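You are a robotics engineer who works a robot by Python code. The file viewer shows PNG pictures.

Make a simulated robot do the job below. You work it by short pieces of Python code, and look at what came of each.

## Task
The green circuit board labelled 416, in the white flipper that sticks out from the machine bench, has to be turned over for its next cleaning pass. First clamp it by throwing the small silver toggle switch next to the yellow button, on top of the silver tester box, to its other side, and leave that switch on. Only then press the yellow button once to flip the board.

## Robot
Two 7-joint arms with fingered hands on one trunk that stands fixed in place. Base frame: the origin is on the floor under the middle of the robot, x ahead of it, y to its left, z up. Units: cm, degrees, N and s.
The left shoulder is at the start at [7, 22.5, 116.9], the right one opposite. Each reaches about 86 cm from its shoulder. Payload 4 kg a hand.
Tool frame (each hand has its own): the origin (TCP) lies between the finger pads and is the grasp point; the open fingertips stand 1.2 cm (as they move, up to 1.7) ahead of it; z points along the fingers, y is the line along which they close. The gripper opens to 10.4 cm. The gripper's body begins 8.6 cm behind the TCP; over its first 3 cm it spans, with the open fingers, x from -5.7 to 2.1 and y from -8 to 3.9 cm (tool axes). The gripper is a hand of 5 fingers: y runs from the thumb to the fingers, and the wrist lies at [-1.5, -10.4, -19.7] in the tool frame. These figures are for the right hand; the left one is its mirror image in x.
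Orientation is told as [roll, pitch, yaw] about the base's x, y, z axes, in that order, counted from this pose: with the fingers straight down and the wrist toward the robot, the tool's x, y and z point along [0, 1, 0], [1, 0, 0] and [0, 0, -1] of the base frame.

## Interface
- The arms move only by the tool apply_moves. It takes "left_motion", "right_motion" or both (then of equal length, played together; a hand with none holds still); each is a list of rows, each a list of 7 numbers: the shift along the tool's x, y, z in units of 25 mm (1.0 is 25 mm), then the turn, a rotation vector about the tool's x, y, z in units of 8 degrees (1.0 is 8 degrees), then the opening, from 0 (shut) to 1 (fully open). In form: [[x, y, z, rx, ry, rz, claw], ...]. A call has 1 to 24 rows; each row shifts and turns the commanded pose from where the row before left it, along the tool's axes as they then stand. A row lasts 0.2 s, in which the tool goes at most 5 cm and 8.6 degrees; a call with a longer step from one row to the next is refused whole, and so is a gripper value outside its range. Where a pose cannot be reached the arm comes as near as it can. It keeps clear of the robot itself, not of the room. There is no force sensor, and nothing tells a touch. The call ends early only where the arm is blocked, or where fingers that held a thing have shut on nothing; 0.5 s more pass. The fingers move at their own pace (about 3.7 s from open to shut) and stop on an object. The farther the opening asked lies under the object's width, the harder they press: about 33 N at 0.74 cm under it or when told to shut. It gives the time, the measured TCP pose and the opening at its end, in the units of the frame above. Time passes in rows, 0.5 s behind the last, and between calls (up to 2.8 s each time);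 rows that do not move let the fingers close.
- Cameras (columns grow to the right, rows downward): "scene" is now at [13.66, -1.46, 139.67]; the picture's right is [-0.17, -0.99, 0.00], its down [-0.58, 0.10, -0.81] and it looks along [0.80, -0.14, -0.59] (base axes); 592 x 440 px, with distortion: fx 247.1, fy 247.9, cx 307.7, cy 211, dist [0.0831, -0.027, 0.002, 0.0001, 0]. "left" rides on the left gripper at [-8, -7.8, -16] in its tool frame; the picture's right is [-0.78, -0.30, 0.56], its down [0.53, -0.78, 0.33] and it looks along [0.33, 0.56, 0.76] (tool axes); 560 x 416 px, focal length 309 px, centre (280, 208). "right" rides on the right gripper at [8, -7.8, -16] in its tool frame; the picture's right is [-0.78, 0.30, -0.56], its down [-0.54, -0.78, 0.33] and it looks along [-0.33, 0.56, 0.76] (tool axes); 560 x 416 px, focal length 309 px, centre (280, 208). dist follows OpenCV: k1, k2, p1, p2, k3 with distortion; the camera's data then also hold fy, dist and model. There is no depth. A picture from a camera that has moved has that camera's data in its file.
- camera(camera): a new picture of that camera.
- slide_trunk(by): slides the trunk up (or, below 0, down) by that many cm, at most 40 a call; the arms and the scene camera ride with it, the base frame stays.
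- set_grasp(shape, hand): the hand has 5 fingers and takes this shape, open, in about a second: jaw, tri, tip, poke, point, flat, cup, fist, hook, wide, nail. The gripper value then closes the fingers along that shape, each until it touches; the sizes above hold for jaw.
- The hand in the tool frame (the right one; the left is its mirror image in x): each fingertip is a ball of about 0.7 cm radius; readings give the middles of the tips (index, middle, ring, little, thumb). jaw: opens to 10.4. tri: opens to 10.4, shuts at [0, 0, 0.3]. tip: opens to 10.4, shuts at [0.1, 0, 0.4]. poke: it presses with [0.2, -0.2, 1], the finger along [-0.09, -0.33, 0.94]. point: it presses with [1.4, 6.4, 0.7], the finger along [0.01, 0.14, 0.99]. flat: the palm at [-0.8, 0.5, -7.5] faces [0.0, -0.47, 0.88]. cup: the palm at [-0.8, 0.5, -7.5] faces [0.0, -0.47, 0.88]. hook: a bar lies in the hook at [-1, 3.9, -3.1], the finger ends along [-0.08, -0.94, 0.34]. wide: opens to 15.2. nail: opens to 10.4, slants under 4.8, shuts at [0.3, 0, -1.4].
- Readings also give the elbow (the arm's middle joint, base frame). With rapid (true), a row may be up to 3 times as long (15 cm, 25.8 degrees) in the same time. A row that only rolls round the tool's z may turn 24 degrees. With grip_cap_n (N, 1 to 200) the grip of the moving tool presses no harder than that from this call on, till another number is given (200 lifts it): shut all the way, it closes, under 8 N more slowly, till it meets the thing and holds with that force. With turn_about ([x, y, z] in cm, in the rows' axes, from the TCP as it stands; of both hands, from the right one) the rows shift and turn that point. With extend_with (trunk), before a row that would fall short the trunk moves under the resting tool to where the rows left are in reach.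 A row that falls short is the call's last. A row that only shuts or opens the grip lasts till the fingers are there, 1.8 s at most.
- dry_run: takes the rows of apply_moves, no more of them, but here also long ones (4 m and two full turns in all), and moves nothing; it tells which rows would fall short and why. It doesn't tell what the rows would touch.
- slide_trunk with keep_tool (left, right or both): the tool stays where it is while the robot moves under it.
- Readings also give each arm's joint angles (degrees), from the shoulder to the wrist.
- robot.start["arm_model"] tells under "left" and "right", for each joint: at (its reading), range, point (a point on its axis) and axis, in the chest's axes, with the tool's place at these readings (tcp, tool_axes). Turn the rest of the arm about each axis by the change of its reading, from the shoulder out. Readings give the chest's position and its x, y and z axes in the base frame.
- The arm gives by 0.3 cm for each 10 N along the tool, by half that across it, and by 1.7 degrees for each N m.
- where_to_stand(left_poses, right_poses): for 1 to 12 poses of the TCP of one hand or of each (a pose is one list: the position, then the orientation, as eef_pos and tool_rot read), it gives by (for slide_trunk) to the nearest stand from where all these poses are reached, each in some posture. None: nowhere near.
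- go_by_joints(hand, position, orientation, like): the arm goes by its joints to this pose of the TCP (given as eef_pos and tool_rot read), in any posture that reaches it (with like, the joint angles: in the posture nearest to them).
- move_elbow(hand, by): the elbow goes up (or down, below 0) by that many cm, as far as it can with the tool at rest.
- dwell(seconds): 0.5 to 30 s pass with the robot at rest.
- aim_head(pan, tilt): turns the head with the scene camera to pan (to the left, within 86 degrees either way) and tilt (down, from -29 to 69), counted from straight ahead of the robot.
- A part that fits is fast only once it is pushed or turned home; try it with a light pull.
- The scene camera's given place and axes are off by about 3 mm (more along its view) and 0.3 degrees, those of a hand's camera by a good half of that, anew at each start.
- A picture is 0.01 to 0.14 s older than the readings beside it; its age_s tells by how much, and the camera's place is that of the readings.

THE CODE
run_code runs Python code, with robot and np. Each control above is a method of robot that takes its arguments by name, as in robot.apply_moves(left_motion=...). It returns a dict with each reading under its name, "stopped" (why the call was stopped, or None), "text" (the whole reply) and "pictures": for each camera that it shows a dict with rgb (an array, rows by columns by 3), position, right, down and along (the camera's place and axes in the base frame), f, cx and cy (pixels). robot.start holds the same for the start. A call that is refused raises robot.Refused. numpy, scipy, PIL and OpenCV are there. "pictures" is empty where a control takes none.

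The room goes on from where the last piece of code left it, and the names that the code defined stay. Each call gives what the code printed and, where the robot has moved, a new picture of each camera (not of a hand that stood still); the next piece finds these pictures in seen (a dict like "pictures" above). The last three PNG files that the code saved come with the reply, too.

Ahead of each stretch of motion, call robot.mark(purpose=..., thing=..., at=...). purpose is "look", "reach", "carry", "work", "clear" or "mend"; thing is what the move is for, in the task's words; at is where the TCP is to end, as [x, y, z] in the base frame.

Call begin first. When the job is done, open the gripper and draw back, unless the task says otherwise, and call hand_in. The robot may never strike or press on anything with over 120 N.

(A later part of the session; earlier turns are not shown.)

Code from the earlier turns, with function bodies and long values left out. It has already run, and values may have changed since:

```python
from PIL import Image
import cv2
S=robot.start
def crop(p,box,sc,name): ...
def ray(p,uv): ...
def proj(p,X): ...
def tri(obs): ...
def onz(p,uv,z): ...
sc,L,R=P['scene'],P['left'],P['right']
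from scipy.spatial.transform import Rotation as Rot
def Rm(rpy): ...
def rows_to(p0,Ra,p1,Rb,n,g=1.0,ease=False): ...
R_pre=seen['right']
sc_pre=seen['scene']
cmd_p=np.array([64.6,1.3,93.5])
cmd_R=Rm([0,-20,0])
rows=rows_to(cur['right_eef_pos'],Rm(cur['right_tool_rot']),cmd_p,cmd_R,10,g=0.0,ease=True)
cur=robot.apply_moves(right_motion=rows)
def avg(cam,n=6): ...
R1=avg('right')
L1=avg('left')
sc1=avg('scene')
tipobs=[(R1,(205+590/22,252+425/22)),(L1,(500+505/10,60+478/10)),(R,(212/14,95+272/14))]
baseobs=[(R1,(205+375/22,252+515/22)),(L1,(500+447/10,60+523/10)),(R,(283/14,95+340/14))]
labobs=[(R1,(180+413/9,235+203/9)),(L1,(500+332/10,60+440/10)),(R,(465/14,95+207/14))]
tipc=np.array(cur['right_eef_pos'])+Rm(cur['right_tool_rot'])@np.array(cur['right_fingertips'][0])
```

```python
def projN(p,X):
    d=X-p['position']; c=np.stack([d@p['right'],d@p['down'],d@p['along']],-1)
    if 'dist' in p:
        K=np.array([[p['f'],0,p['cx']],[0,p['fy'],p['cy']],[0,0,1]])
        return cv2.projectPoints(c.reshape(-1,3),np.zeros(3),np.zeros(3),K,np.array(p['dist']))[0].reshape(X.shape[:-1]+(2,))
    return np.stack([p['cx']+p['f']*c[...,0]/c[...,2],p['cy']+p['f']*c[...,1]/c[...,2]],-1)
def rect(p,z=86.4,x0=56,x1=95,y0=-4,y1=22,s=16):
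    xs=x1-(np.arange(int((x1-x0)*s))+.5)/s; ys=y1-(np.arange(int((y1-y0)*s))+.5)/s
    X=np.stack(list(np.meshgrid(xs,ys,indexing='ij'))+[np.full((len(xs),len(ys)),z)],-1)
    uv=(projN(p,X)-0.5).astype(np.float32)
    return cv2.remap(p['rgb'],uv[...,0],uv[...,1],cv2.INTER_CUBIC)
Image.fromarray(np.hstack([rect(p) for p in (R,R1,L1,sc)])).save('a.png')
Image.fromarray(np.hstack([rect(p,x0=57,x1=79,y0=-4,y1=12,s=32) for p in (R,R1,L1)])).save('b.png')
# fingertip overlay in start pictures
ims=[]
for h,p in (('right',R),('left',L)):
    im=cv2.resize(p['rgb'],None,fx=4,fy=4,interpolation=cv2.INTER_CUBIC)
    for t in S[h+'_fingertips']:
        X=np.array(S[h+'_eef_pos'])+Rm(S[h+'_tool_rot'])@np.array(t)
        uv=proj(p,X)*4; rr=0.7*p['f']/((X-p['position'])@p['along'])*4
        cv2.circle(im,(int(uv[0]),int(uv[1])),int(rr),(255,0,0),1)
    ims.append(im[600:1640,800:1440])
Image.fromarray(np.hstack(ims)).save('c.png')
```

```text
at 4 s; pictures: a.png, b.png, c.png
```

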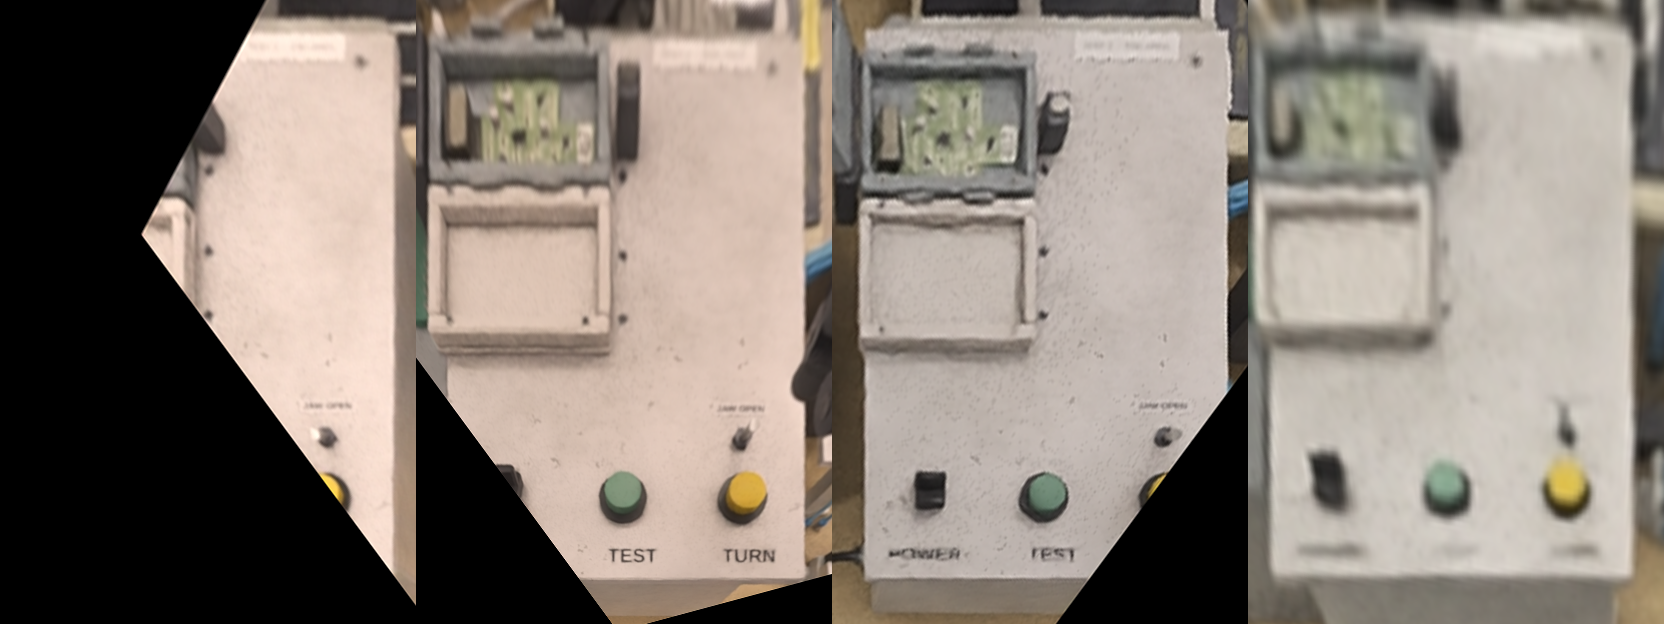

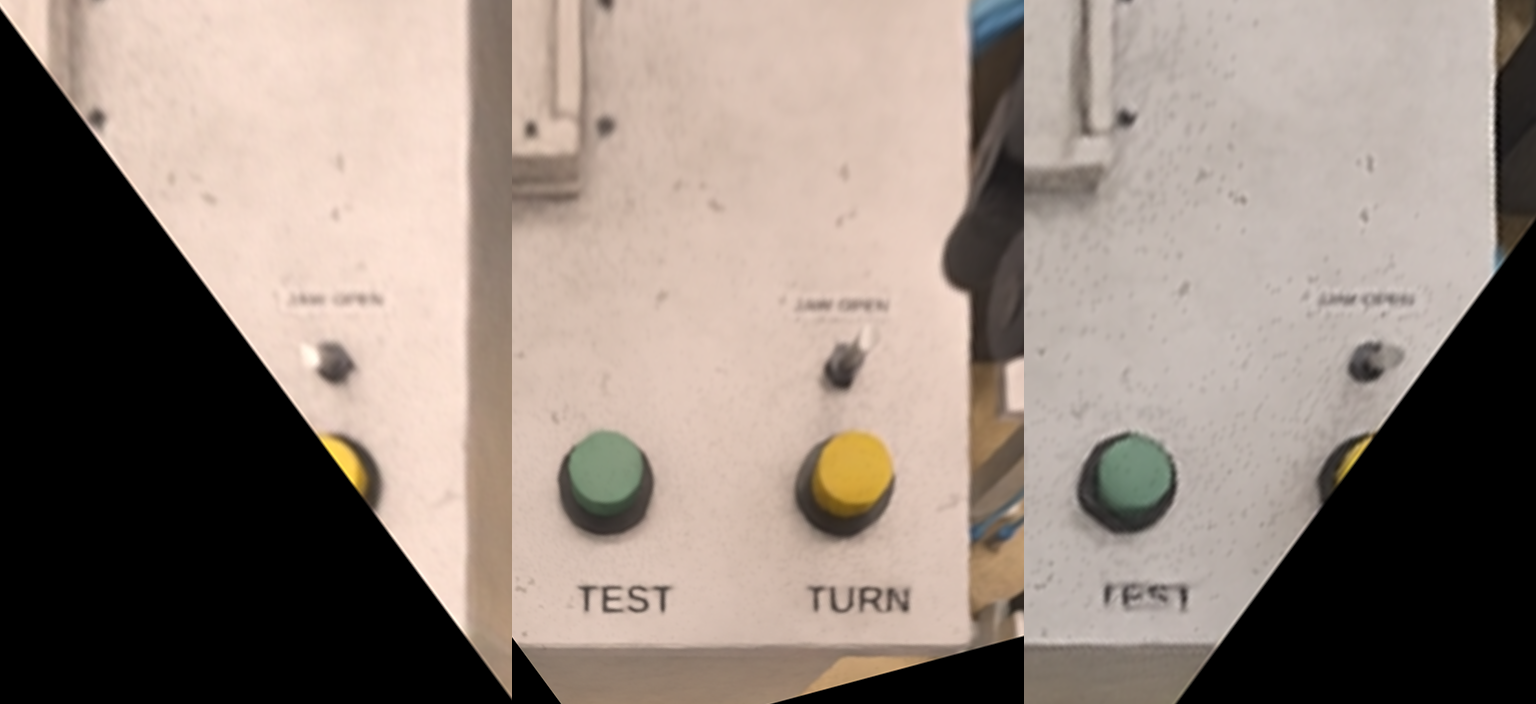

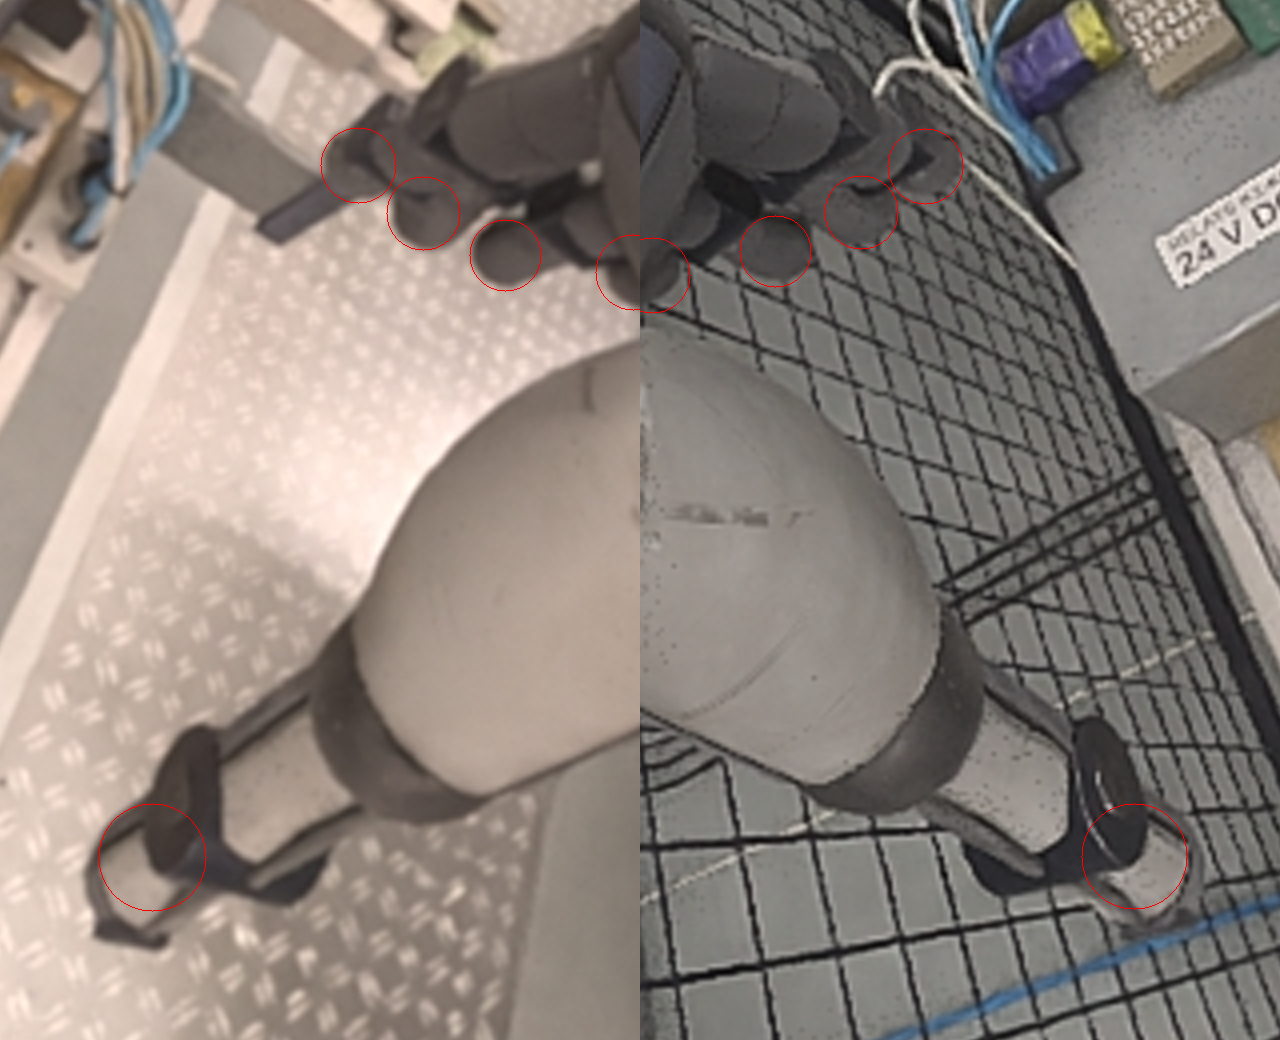

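```python
from scipy.optimize import least_squares
views={'R':R,'R1':R1,'L':L1,'sc':sc}; camof={'R':0,'R1':0,'L':1,'sc':2}
def fb(v,u,w): return proj(views[v],[79-w/32,12-u/32,86.4])
def fa(v,u,w): return proj(views[v],[95-w/16,22-u/16,86.4])
F={}
F['s1']={'R':fb('R',97,118),'R1':fb('R1',93,126),'L':fb('L',103,118),'sc':fa('sc',197,310)}
F['A']={'R':fb('R',209,198),'R1':fb('R1',204,206),'L':fb('L',214,198)}
F['B']={'R':fb('R',340,162),'R1':fb('R1',332,172),'L':fb('L',346,163)}
F['C']={'R':fb('R',336,214),'R1':fb('R1',328,221),'L':fb('L',340,215)}
F['lab']={'R':fb('R',336,299),'R1':fb('R1',330,305),'L':fb('L',343,299)}
F['TEST']={'R1':fb('R1',114,599),'L':fb('L',122,597)}
F['green']={'R1':fb('R1',94,467),'L':fb('L',110,470)}
F['far']={'R':fa('R',361,62),'R1':fa('R1',356,68),'L':fa('L',364,61),'sc':fa('sc',350,51)}
F['s2']={'R':fa('R',208,252),'R1':fa('R1',206,256),'L':fa('L',211,252)}
F['s3']={'R':fa('R',209,171),'R1':fa('R1',206,175),'L':fa('L',211,170)}
F['tip']={'R1':tipobs[0][1],'L':tipobs[1][1],'R':tipobs[2][1]}
F['base']={'R1':baseobs[0][1],'L':baseobs[1][1],'R':baseobs[2][1],'sc':(245+412/20,235+345/20)}
F['yel']={'R1':(180+318/9,235+697/9),'sc':(245+418/20,235+487/20)}
def adj(p,e):
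    q=dict(p);A=np.stack([p['right'],p['down'],p['along']],1)
    q['position']=p['position']+A@e[:3];B=A@Rot.from_rotvec(np.radians(e[3:])).as_matrix()
    q['right'],q['down'],q['along']=B.T;return q
def BA():
    names=list(F);vn=list(views)
    X0=np.array([tri([(views[v],uv) for v,uv in F[n].items()])[0] for n in names])
    nv=len(vn)
    def unpack(x):
        E=x[:18].reshape(3,6);N=x[18:18+6*nv].reshape(nv,6)
        return E,N,x[18+6*nv:].reshape(-1,3),{v:adj(views[v],E[camof[v]]+N[i]) for i,v in enumerate(vn)}
    def res(x):
        E,N,X,V=unpack(x);o=[]
        for n,Xi in zip(names,X):
            for v,uv in F[n].items(): o+=list((proj(V[v],Xi)-np.array(uv))/0.4)
        o+=list((E/np.array([[.12]*3+[.17]*3,[.12]*3+[.17]*3,[.3]*6])).ravel())
        o+=list((N/np.array([.03]*3+[.06]*3)).ravel())
        return np.array(o)
    s=least_squares(res,np.r_[np.zeros(18+6*nv),X0.ravel()])
    E,N,X,V=unpack(s.x);sd=np.sqrt(np.diag(np.linalg.inv(s.jac.T@s.jac)))[18+6*nv:].reshape(-1,3)
    print(s.cost,E)
    for n,Xi,si in zip(names,X,sd):print(n,Xi,si)
    return E,V,dict(zip(names,X))
E,V,XX=BA()
print((proj(V['R1'],tipc)-[180,235])*9)
for z in (87.1,87.3,87.5,87.7):
    c=onz(V['R1'],(180+318/9,235+697/9),z)
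    print(z,c,[round(float(np.linalg.norm(onz(V['R'],(u/14,95+v/14),z)-c)),2) for u,v in [(10,482),(75,530),(105,600),(70,670),(5,700)]])
```

```text
5.9798771024897786 [[ 0.06  0.02 -0.01 -0.01  0.04 -0.1 ]
 [-0.04  0.05  0.07 -0.11 -0.13  0.01]
 [ 0.17  0.03  0.13 -0.15  0.29 -0.05]]
s1 [75.41  9.02 86.15] [0.16 0.12 0.16]
A [72.91  5.5  86.12] [0.15 0.13 0.15]
B [74.05  1.39 86.09] [0.14 0.13 0.15]
C [72.45  1.54 86.09] [0.14 0.13 0.15]
lab [69.73  1.5  86.16] [0.14 0.13 0.15]
TEST [60.47  8.33 85.98] [0.14 0.12 0.25]
green [64.08  8.99 86.92] [0.15 0.12 0.21]
far [91.39 -0.51 86.11] [0.2  0.15 0.18]
s2 [79.36  9.05 86.16] [0.17 0.13 0.16]
s3 [84.53  9.04 86.11] [0.18 0.13 0.17]
tip [67.01  1.49 88.08] [0.13 0.13 0.14]
base [67.62  1.51 86.38] [0.13 0.13 0.15]
yel [63.89  1.48 87.11] [0.22 0.16 0.31]
[785.22 268.1 ]
87.1 [63.89  1.47 87.1 ] [1.18, 1.16, 1.13, 1.09, 1.04]
87.3 [63.76  1.56 87.3 ] [1.22, 1.26, 1.29, 1.25, 1.17]
87.5 [63.63  1.64 87.5 ] [1.28, 1.38, 1.45, 1.42, 1.32]
87.7 [63.5   1.72 87.7 ] [1.36, 1.51, 1.61, 1.59, 1.47]
at 4 s; pictures: none, as the robot has not moved
```

```python
def ball(c): return np.array(c['right_eef_pos'])+Rm(c['right_tool_rot'])@np.array(c['right_fingertips'][0])
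def path_rows(c,pts):
    Rc=Rm(c['right_tool_rot']);p=ball(c);rows=[]
    for q in pts:
        q=np.array(q,float);rows.append([float(x) for x in Rc.T@(q-p)/2.5]+[0,0,0,0.0]);p=q
    return rows,(np.array(c['right_eef_pos'])+p-ball(c)).round(2).tolist()
rows,at=path_rows(cur,[[64.9,1.5,91.7],[65.3,1.5,90.0],[65.55,1.5,88.8],[65.65,1.5,88.1]])
robot.mark(purpose="reach",thing="silver toggle switch",at=at)
cur=robot.apply_moves(right_motion=rows)
print(cur['stopped'],cur['right_eef_pos'],cur['right_tool_rot'],cur['right_fingertips'][0],ball(cur))
R2=avg('right');L2=avg('left');sc2=avg('scene')
crop(R2,(220,215,320,335),8,'a.png')
crop(L2,(500,60,560,160),10,'b.png')
crop(sc2,(285,175,385,245),10,'c.png')
print((proj(adj(R2,E[0]),XX['tip'])-[220,215])*8,(proj(adj(R2,E[0]),XX['base'])-[220,215])*8,(proj(adj(R2,E[0]),XX['yel'])-[220,215])*8)
```

```text
None [65.71, 1.38, 88.54] [0.0, -19.8, 0.0] [0.16, -0.15, 0.26] [65.66  1.54 88.24]
[383.34 296.62] [272.6  341.39] [255.34 667.33]
at 5 s; pictures: scene, right, a.png, b.png, c.png
```

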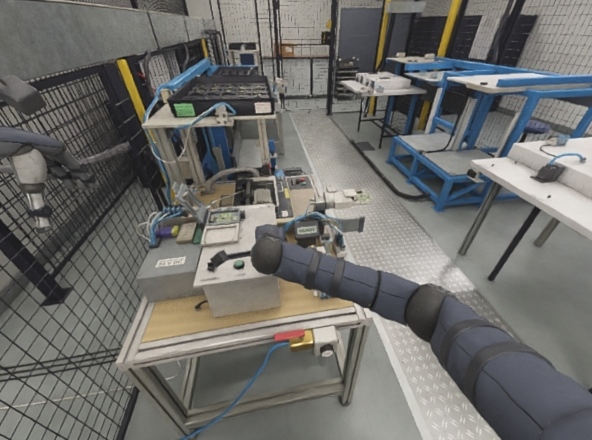

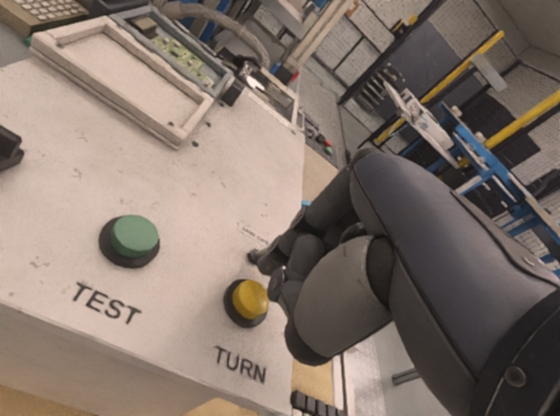

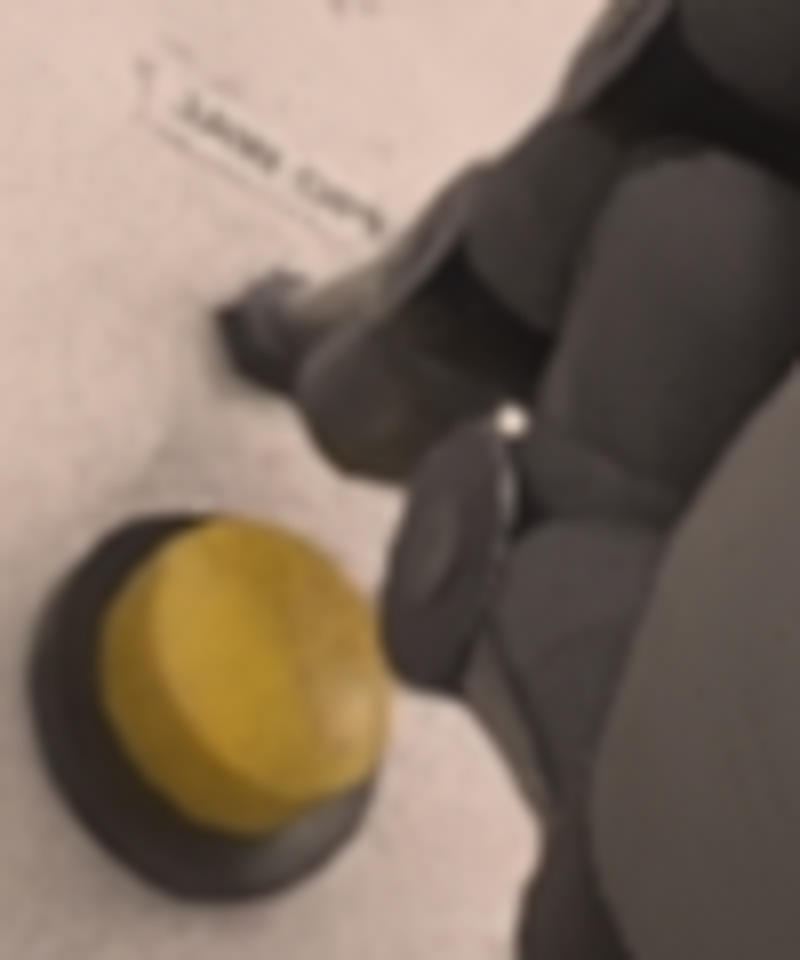

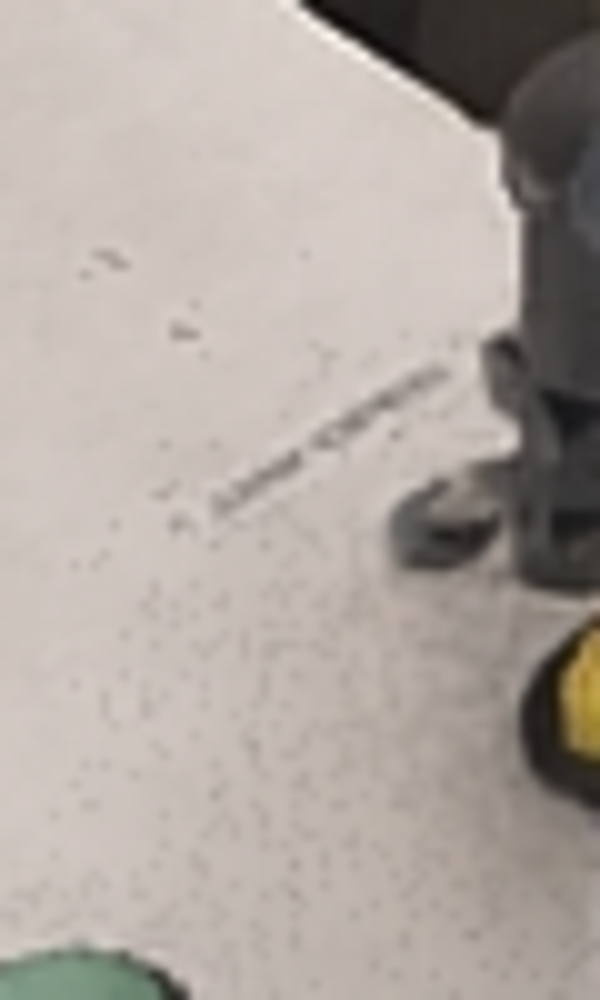

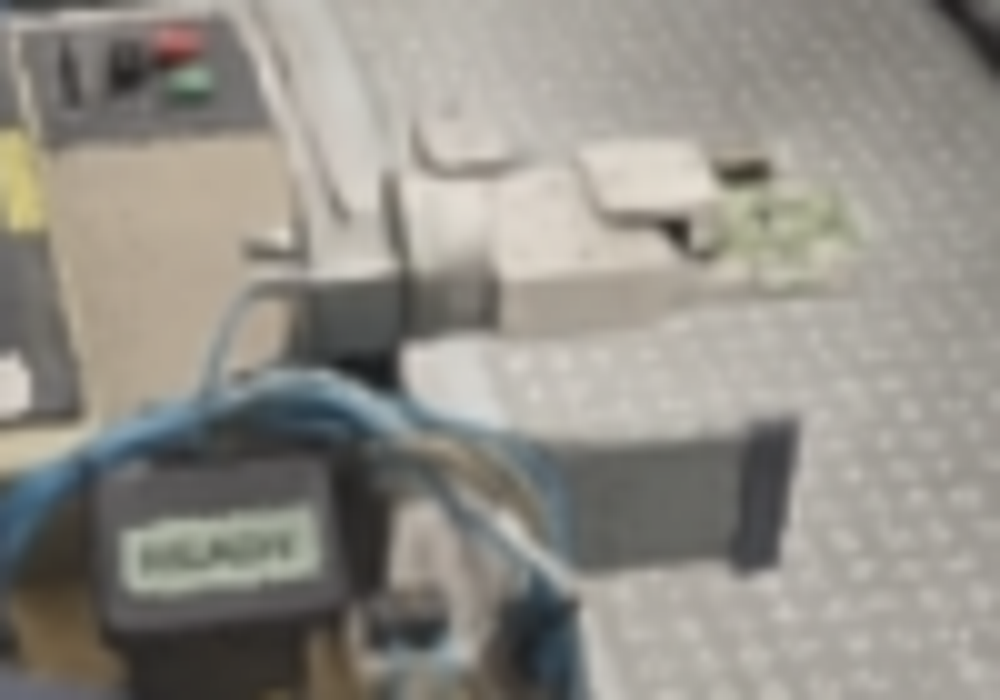

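```python
rows,at=path_rows(cur,[[66.05,1.52,88.15],[66.45,1.52,88.1],[66.8,1.52,88.1],[67.1,1.52,88.1]])
robot.mark(purpose="work",thing="silver toggle switch",at=at)
cur=robot.apply_moves(right_motion=rows)
print(cur['stopped'],cur['right_eef_pos'],cur['right_tool_rot'],cur['right_fingertips'][0],ball(cur))
R3=avg('right');L3=avg('left');sc3=avg('scene')
crop(R3,(220,215,320,335),8,'a.png')
crop(L3,(500,60,560,160),10,'b.png')
crop(sc3,(285,175,385,245),10,'c.png')
```

```text
None [67.08, 1.21, 88.51] [0.0, -19.9, 0.0] [0.16, -0.05, 0.25] [67.12  1.37 88.26]
at 7 s; pictures: scene, right, a.png, b.png, c.png
```

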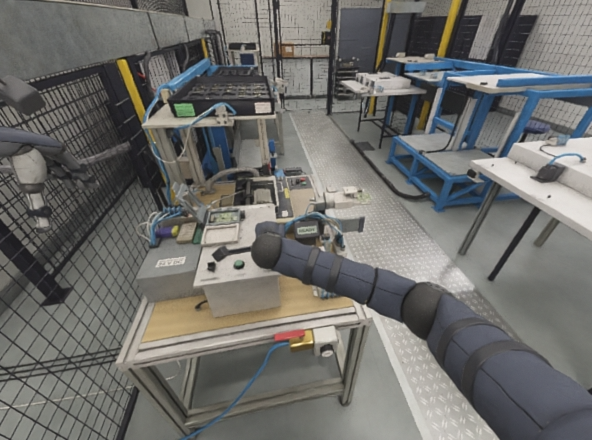

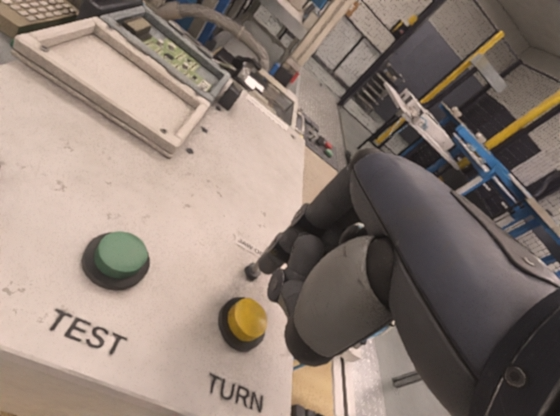

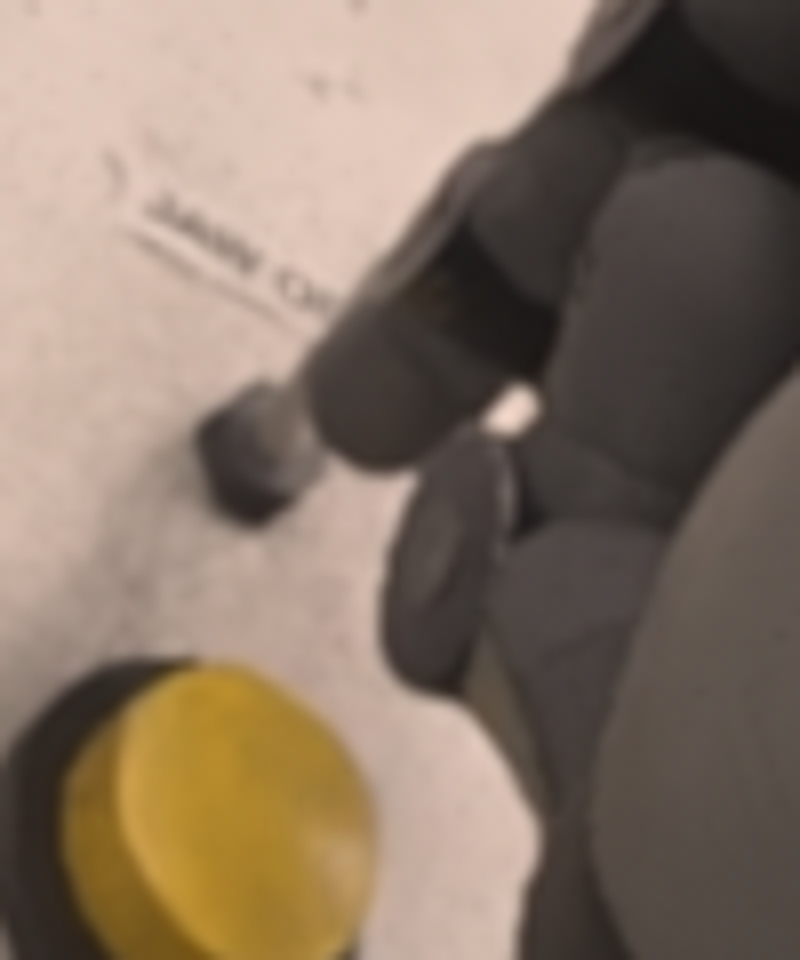

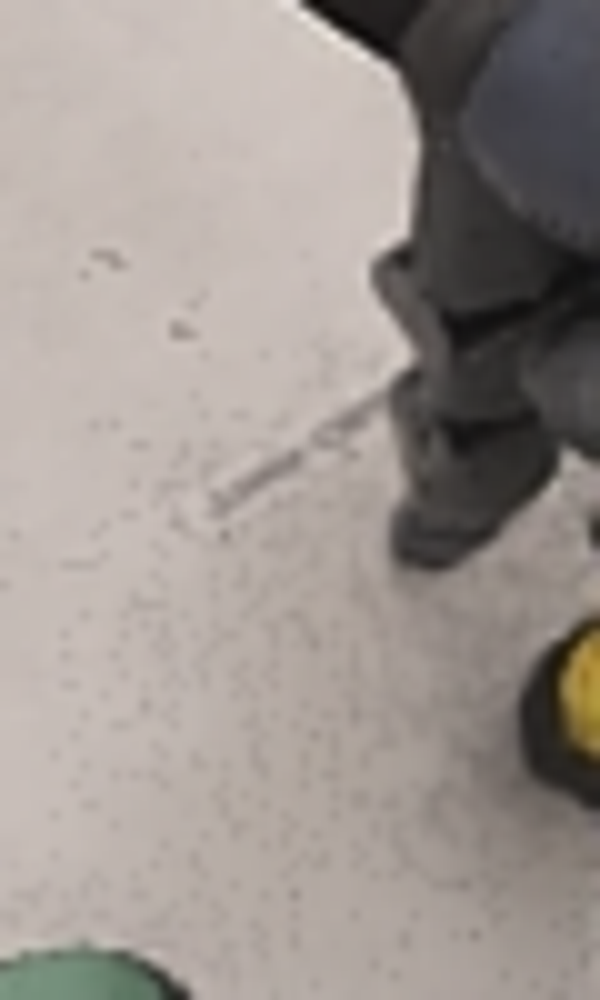

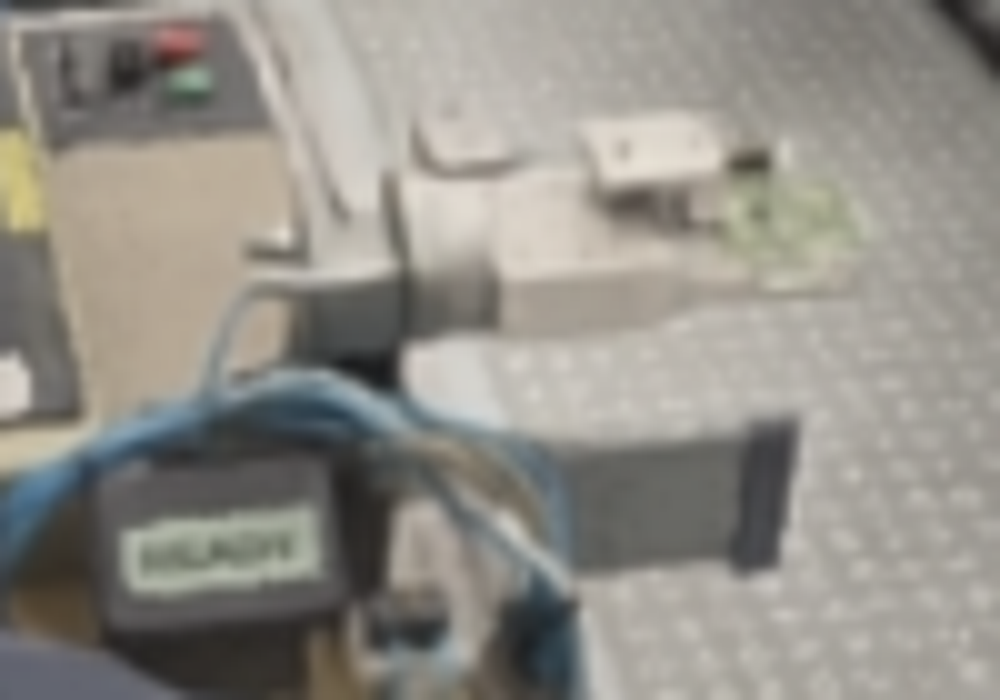

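```python
views['R2']=R2;camof['R2']=0
F['yel']['R2']=(220+270/8,215+660/8);F['base']['R2']=(220+280/8,215+332/8)
F['green']['R2']=(135,234.5);F['TEST']['R2']=(106.5,304)
E,V,XX=BA()
y=XX['yel']
rows,at=path_rows(cur,[[66.4,1.45,88.7],[65.1,1.5,89.2],[y[0]+0.2,y[1],89.2],[y[0],y[1],88.9]])
robot.mark(purpose="reach",thing="yellow button",at=at)
cur=robot.apply_moves(right_motion=rows)
print(cur['stopped'],cur['right_eef_pos'],cur['right_tool_rot'],cur['right_fingertips'][0],ball(cur))
R4=avg('right');L4=avg('left');sc4=avg('scene',12)
crop(R4,(220,195,320,315),8,'a.png')
crop(L4,(500,60,560,160),10,'b.png')
def cr(p,box,s): 
    im=Image.fromarray(p['rgb']).crop(box);return np.array(im.resize((im.width*s,im.height*s),Image.LANCZOS))
Image.fromarray(np.vstack([cr(p,(320,180,380,212),16) for p in (sc2,sc4)])).save('c.png')
```

```text
13.173536465127974 [[ 0.05  0.03 -0.01  0.05  0.06 -0.08]
 [-0.05  0.04  0.07 -0.09 -0.13 -0.  ]
 [ 0.13  0.    0.15 -0.13  0.3  -0.02]]
s1 [75.42  9.01 86.21] [0.15 0.12 0.15]
A [72.92  5.5  86.18] [0.14 0.12 0.15]
B [74.06  1.39 86.15] [0.14 0.13 0.14]
C [72.46  1.54 86.15] [0.14 0.13 0.14]
lab [69.74  1.5  86.22] [0.13 0.13 0.14]
TEST [60.45  8.34 86.18] [0.14 0.11 0.22]
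green [64.19  8.97 86.76] [0.14 0.11 0.17]
far [91.39 -0.51 86.19] [0.19 0.15 0.17]
s2 [79.37  9.04 86.23] [0.16 0.13 0.15]
s3 [84.54  9.04 86.19] [0.18 0.13 0.16]
tip [67.02  1.49 88.13] [0.13 0.12 0.13]
base [67.64  1.51 86.45] [0.13 0.12 0.13]
yel [63.76  1.54 87.37] [0.17 0.14 0.21]
None [63.71, 1.37, 89.02] [0.0, -19.9, 0.0] [0.37, -0.05, 0.34] [63.78  1.74 88.68]
at 8 s; pictures: scene, right, a.png, b.png, c.png
```

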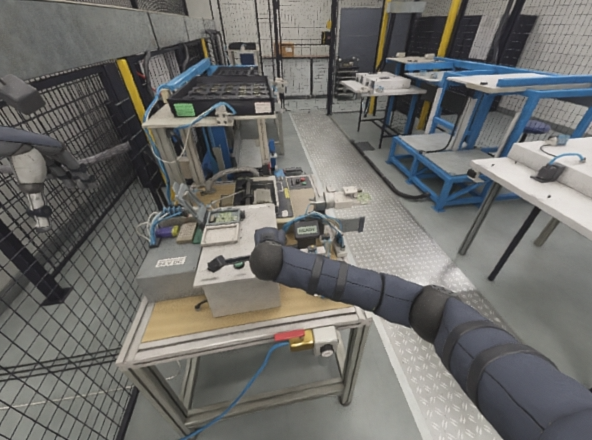

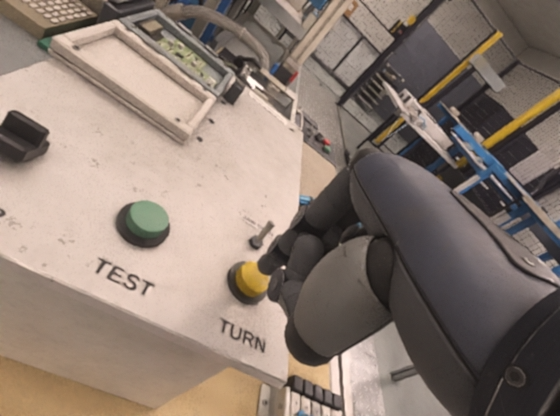

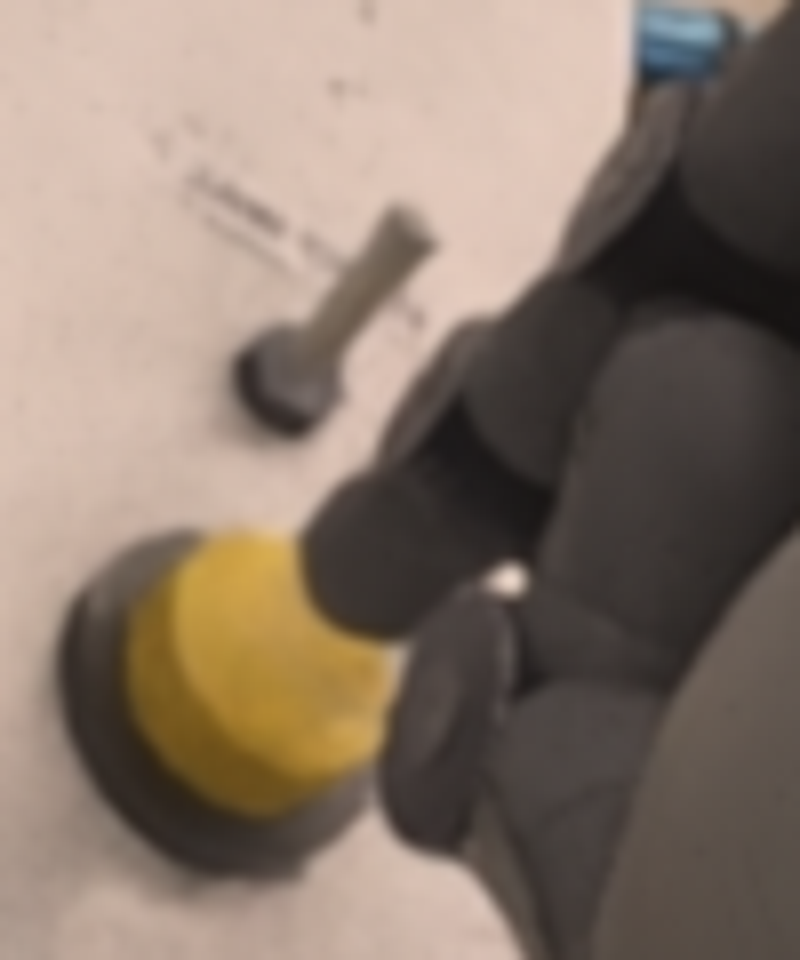

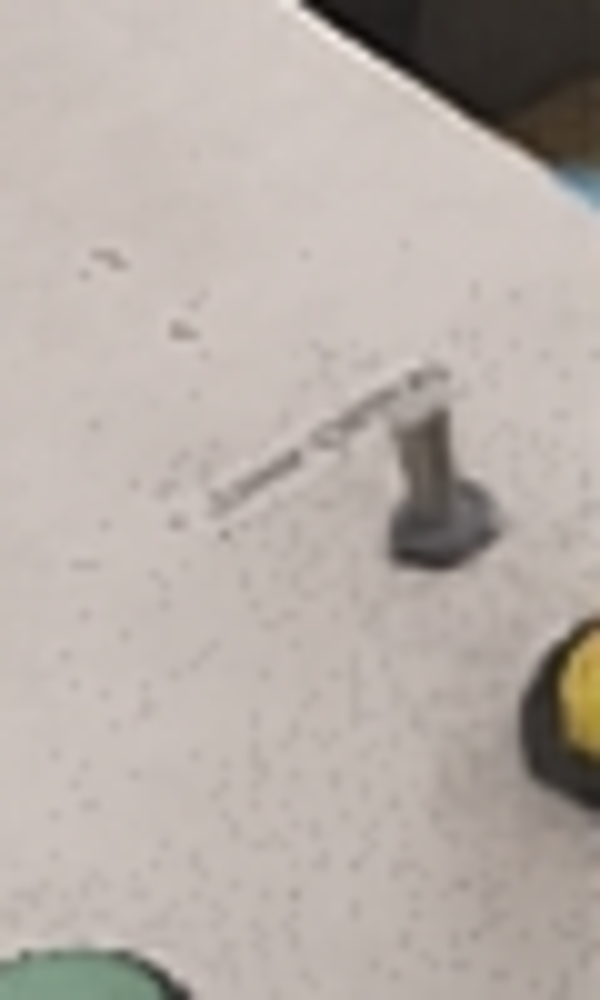

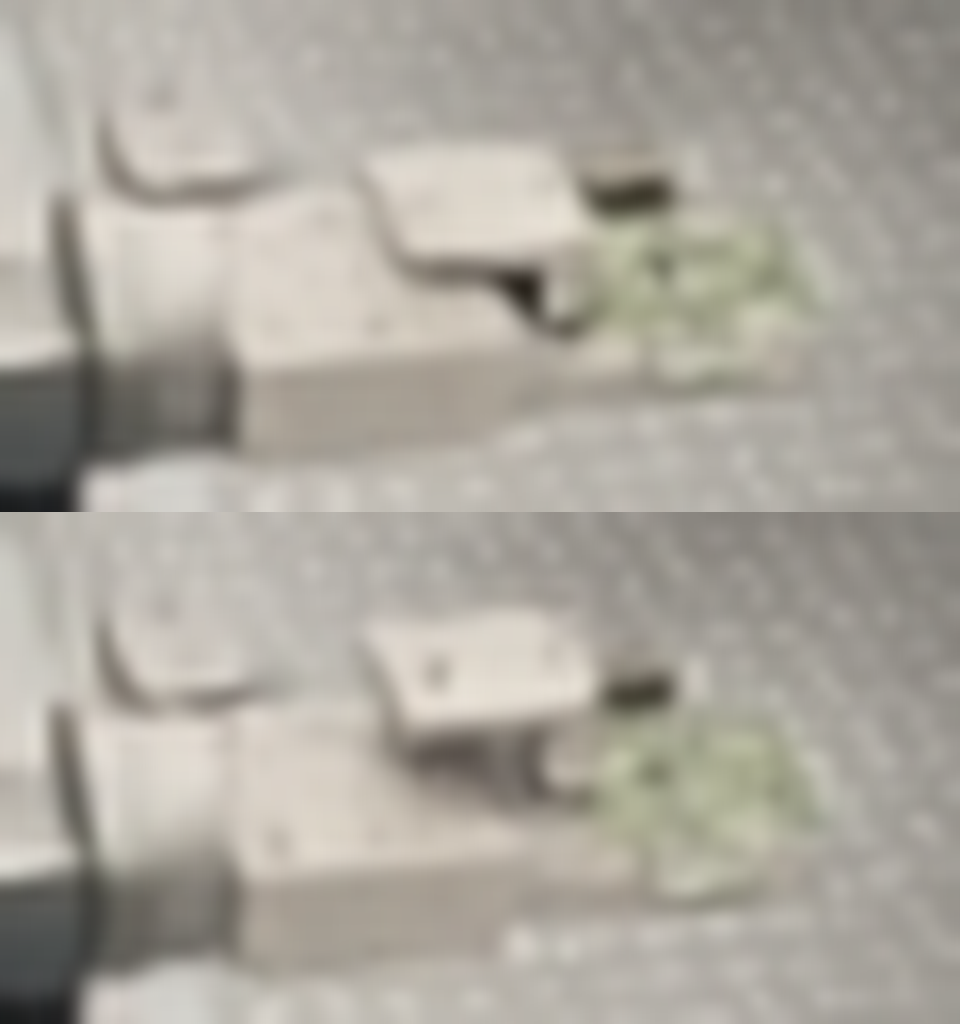

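```python
box=(335,184,375,208)
Image.fromarray(np.hstack([np.vstack([cr(p,box,16) for p in (sc_pre,sc1,sc2)]),np.vstack([cr(p,box,16) for p in (sc3,sc4,seen['scene'])])])).save('a.png')
for n,p in (('pre',sc_pre),('1',sc1),('2',sc2),('3',sc3),('4',sc4)):
    a=p['rgb'][188:208,354:374].astype(float);g=np.clip(a[...,1]-(a[...,0]+a[...,2])/2-5,0,None)
    yy,xx=np.mgrid[188:208,354:374]+.5
    print(n,(g*xx).sum()/g.sum(),(g*yy).sum()/g.sum(),g.sum(),proj(p,[94.93,-38.14,84]))
print('lever tip now',tri([(adj(R4,E[0]),(220+408/8,195+225/8)),(adj(L4,E[1]),(500+420/10,60+405/10))]))
print('yel',onz(adj(R4,E[0]),(220+290/8,195+650/8),87.35))
Image.fromarray(cr(R_pre,(280,120,335,192),14)).save('b.png')
```

```text
pre 363.55600589535743 197.810243183493 678.5 [362.43 198.02]
1 363.4841726618705 197.84964028776977 695.0 [362.44 198.11]
2 363.45541401273886 197.776008492569 706.5 [362.45 198.08]
3 363.8128674069236 197.16949706074462 765.5 [362.45 198.11]
4 363.7741116751269 197.18527918781726 788.0 [362.47 198.  ]
lever tip now (array([68.43,  1.45, 88.2 ]), [array([0.3, 0.1]), array([-0.2,  0.1])])
yel [63.9   1.4  87.35]
at 8 s; pictures: a.png, b.png
```

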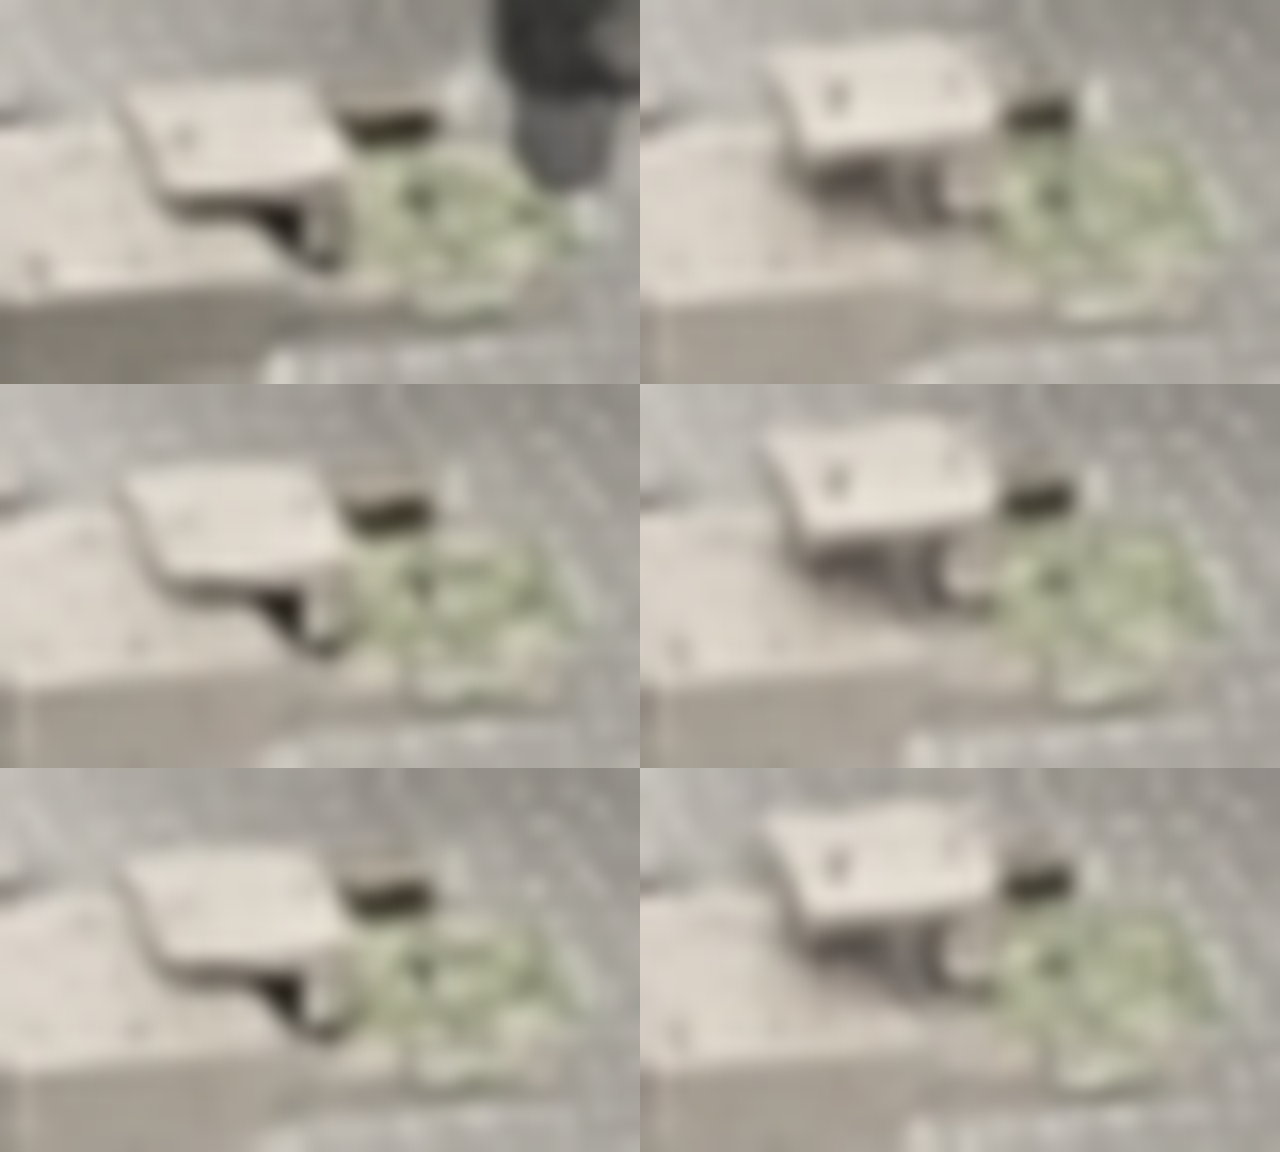

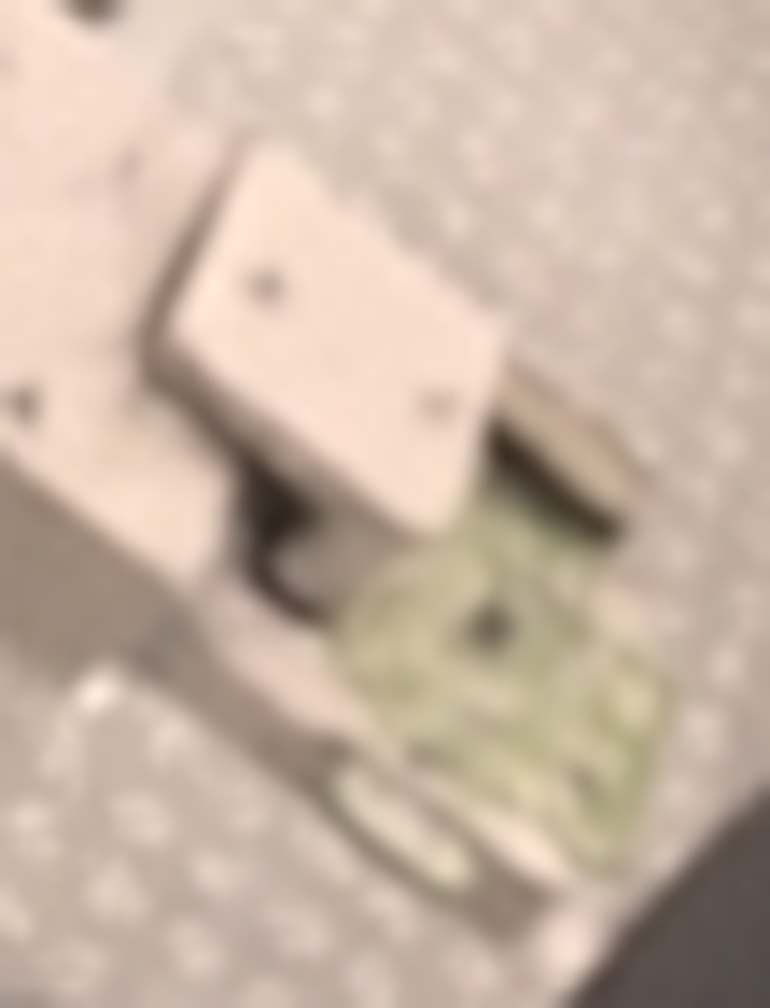

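```python
rows,at=path_rows(cur,[[63.82,1.55,88.2],[63.82,1.52,87.8],[63.82,1.52,87.45]])
robot.mark(purpose="work",thing="yellow button",at=at)
cur=robot.apply_moves(right_motion=rows)
print(cur['stopped'],cur['clock'],cur['right_eef_pos'],cur['right_tool_rot'],cur['right_fingertips'][0],ball(cur))
R5=robot.camera(camera='right')['pictures']['right'];sc5=robot.camera(camera='scene')['pictures']['scene']
def dif(a,b): 
    d=a['rgb'][184:210,325:374].astype(float).mean(2)-b['rgb'][184:210,325:374].astype(float).mean(2);return np.abs(d-np.median(d)).mean()
print(dif(sc5,sc4),dif(sc3,sc4),dif(sc2,sc4))
released=False
if dif(sc5,sc4)>7:
    b=ball(cur)
    rows,at=path_rows(cur,[b+[0,0,1.0],b+[-0.3,0,3.2],b+[-1.3,-0.5,6.2],b+[-2.8,-1.4,9.2],b+[-4.2,-2.4,11.6],b+[-5,-3,13]])
    robot.mark(purpose="clear",thing="yellow button",at=at)
    cur=robot.apply_moves(right_motion=rows);released=True
    print(cur['stopped'],cur['clock'],ball(cur))
crop(R5,(220,195,320,315),8,'a.png')
crop(sc5,(285,175,385,245),10,'b.png')
```

```text
None 8.7 [63.75, 1.14, 87.81] [0.0, -19.9, 0.0] [0.14, -0.04, 0.26] [63.8   1.28 87.55]
2.8393511250654107 3.5881737310308743 9.32129774986918
at 9 s; pictures: scene, right, a.png, b.png
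```

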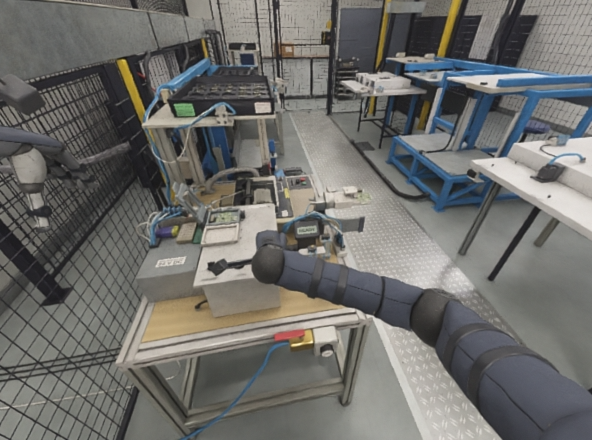

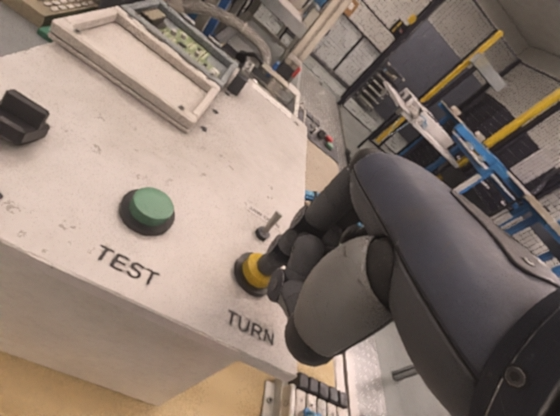

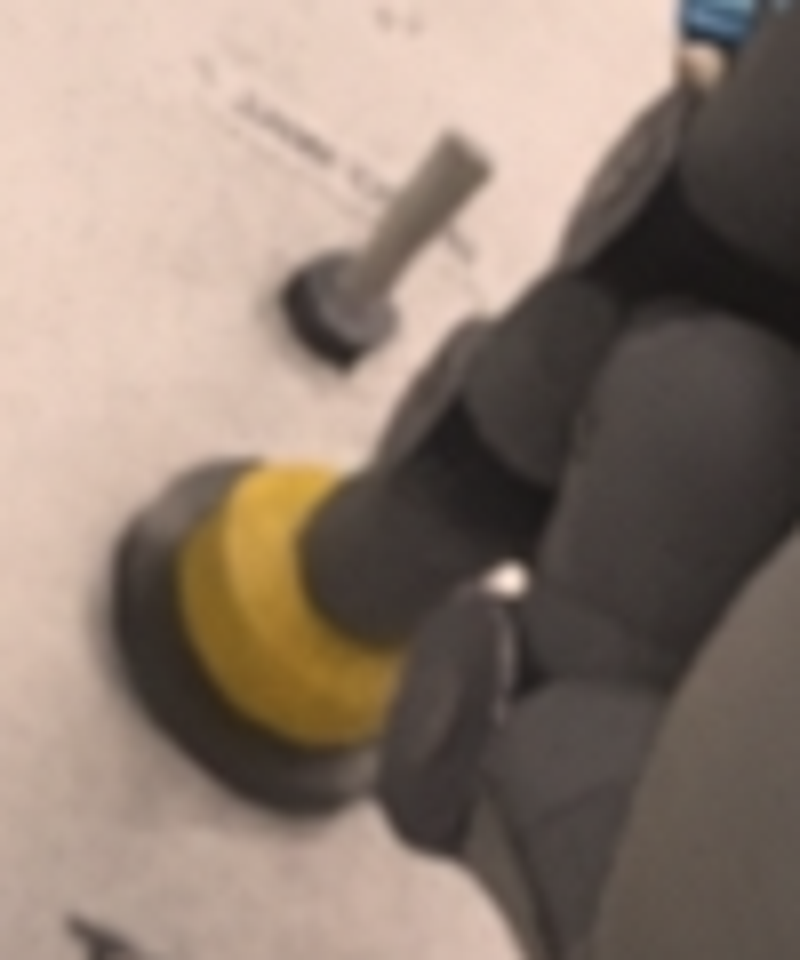

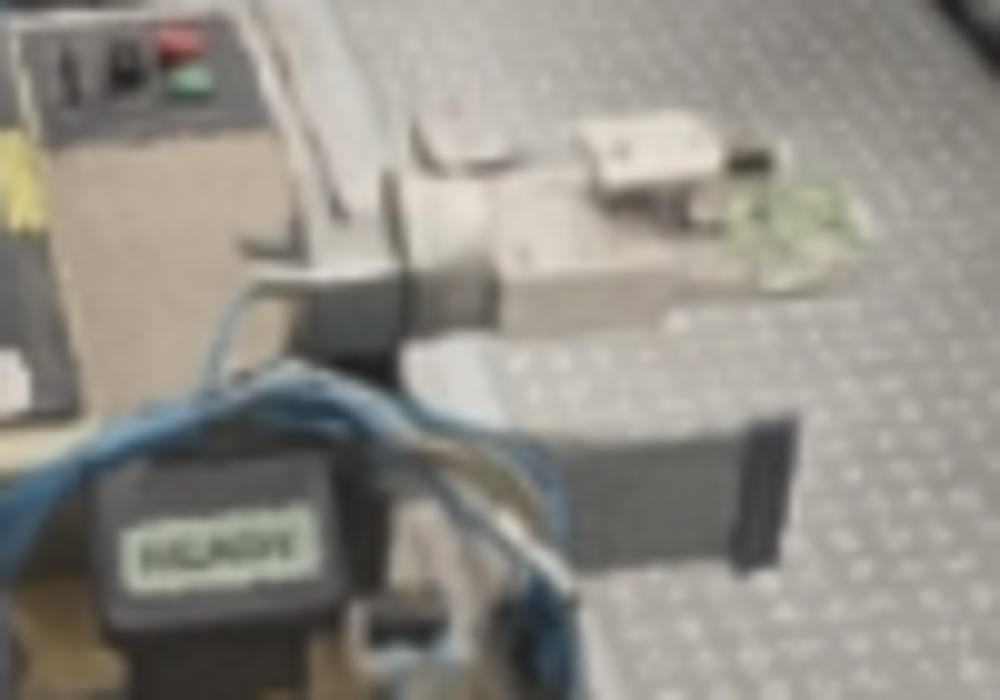

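```python
R5=avg('right');L5=avg('left');r=robot.camera(camera='scene');print(r.get('clock'),dif(r['pictures']['scene'],sc4))
Image.fromarray(np.hstack([rect(adj(p,E[0]),z=86.5,x0=61,x1=70,y0=-1.5,y1=4,s=70) for p in (R1,R2,R4,R5)])).save('a.png')
Image.fromarray(np.hstack([cr(p,(535,100,560,150),16) for p in (L1,L4,L5)])).save('b.png')
print(R4['position'],R5['position'])
```

```text
None 3.777341705913135
[ 51.02   9.41 101.51] [ 51.13   9.13 100.33]
at 9 s; pictures: a.png, b.png
```

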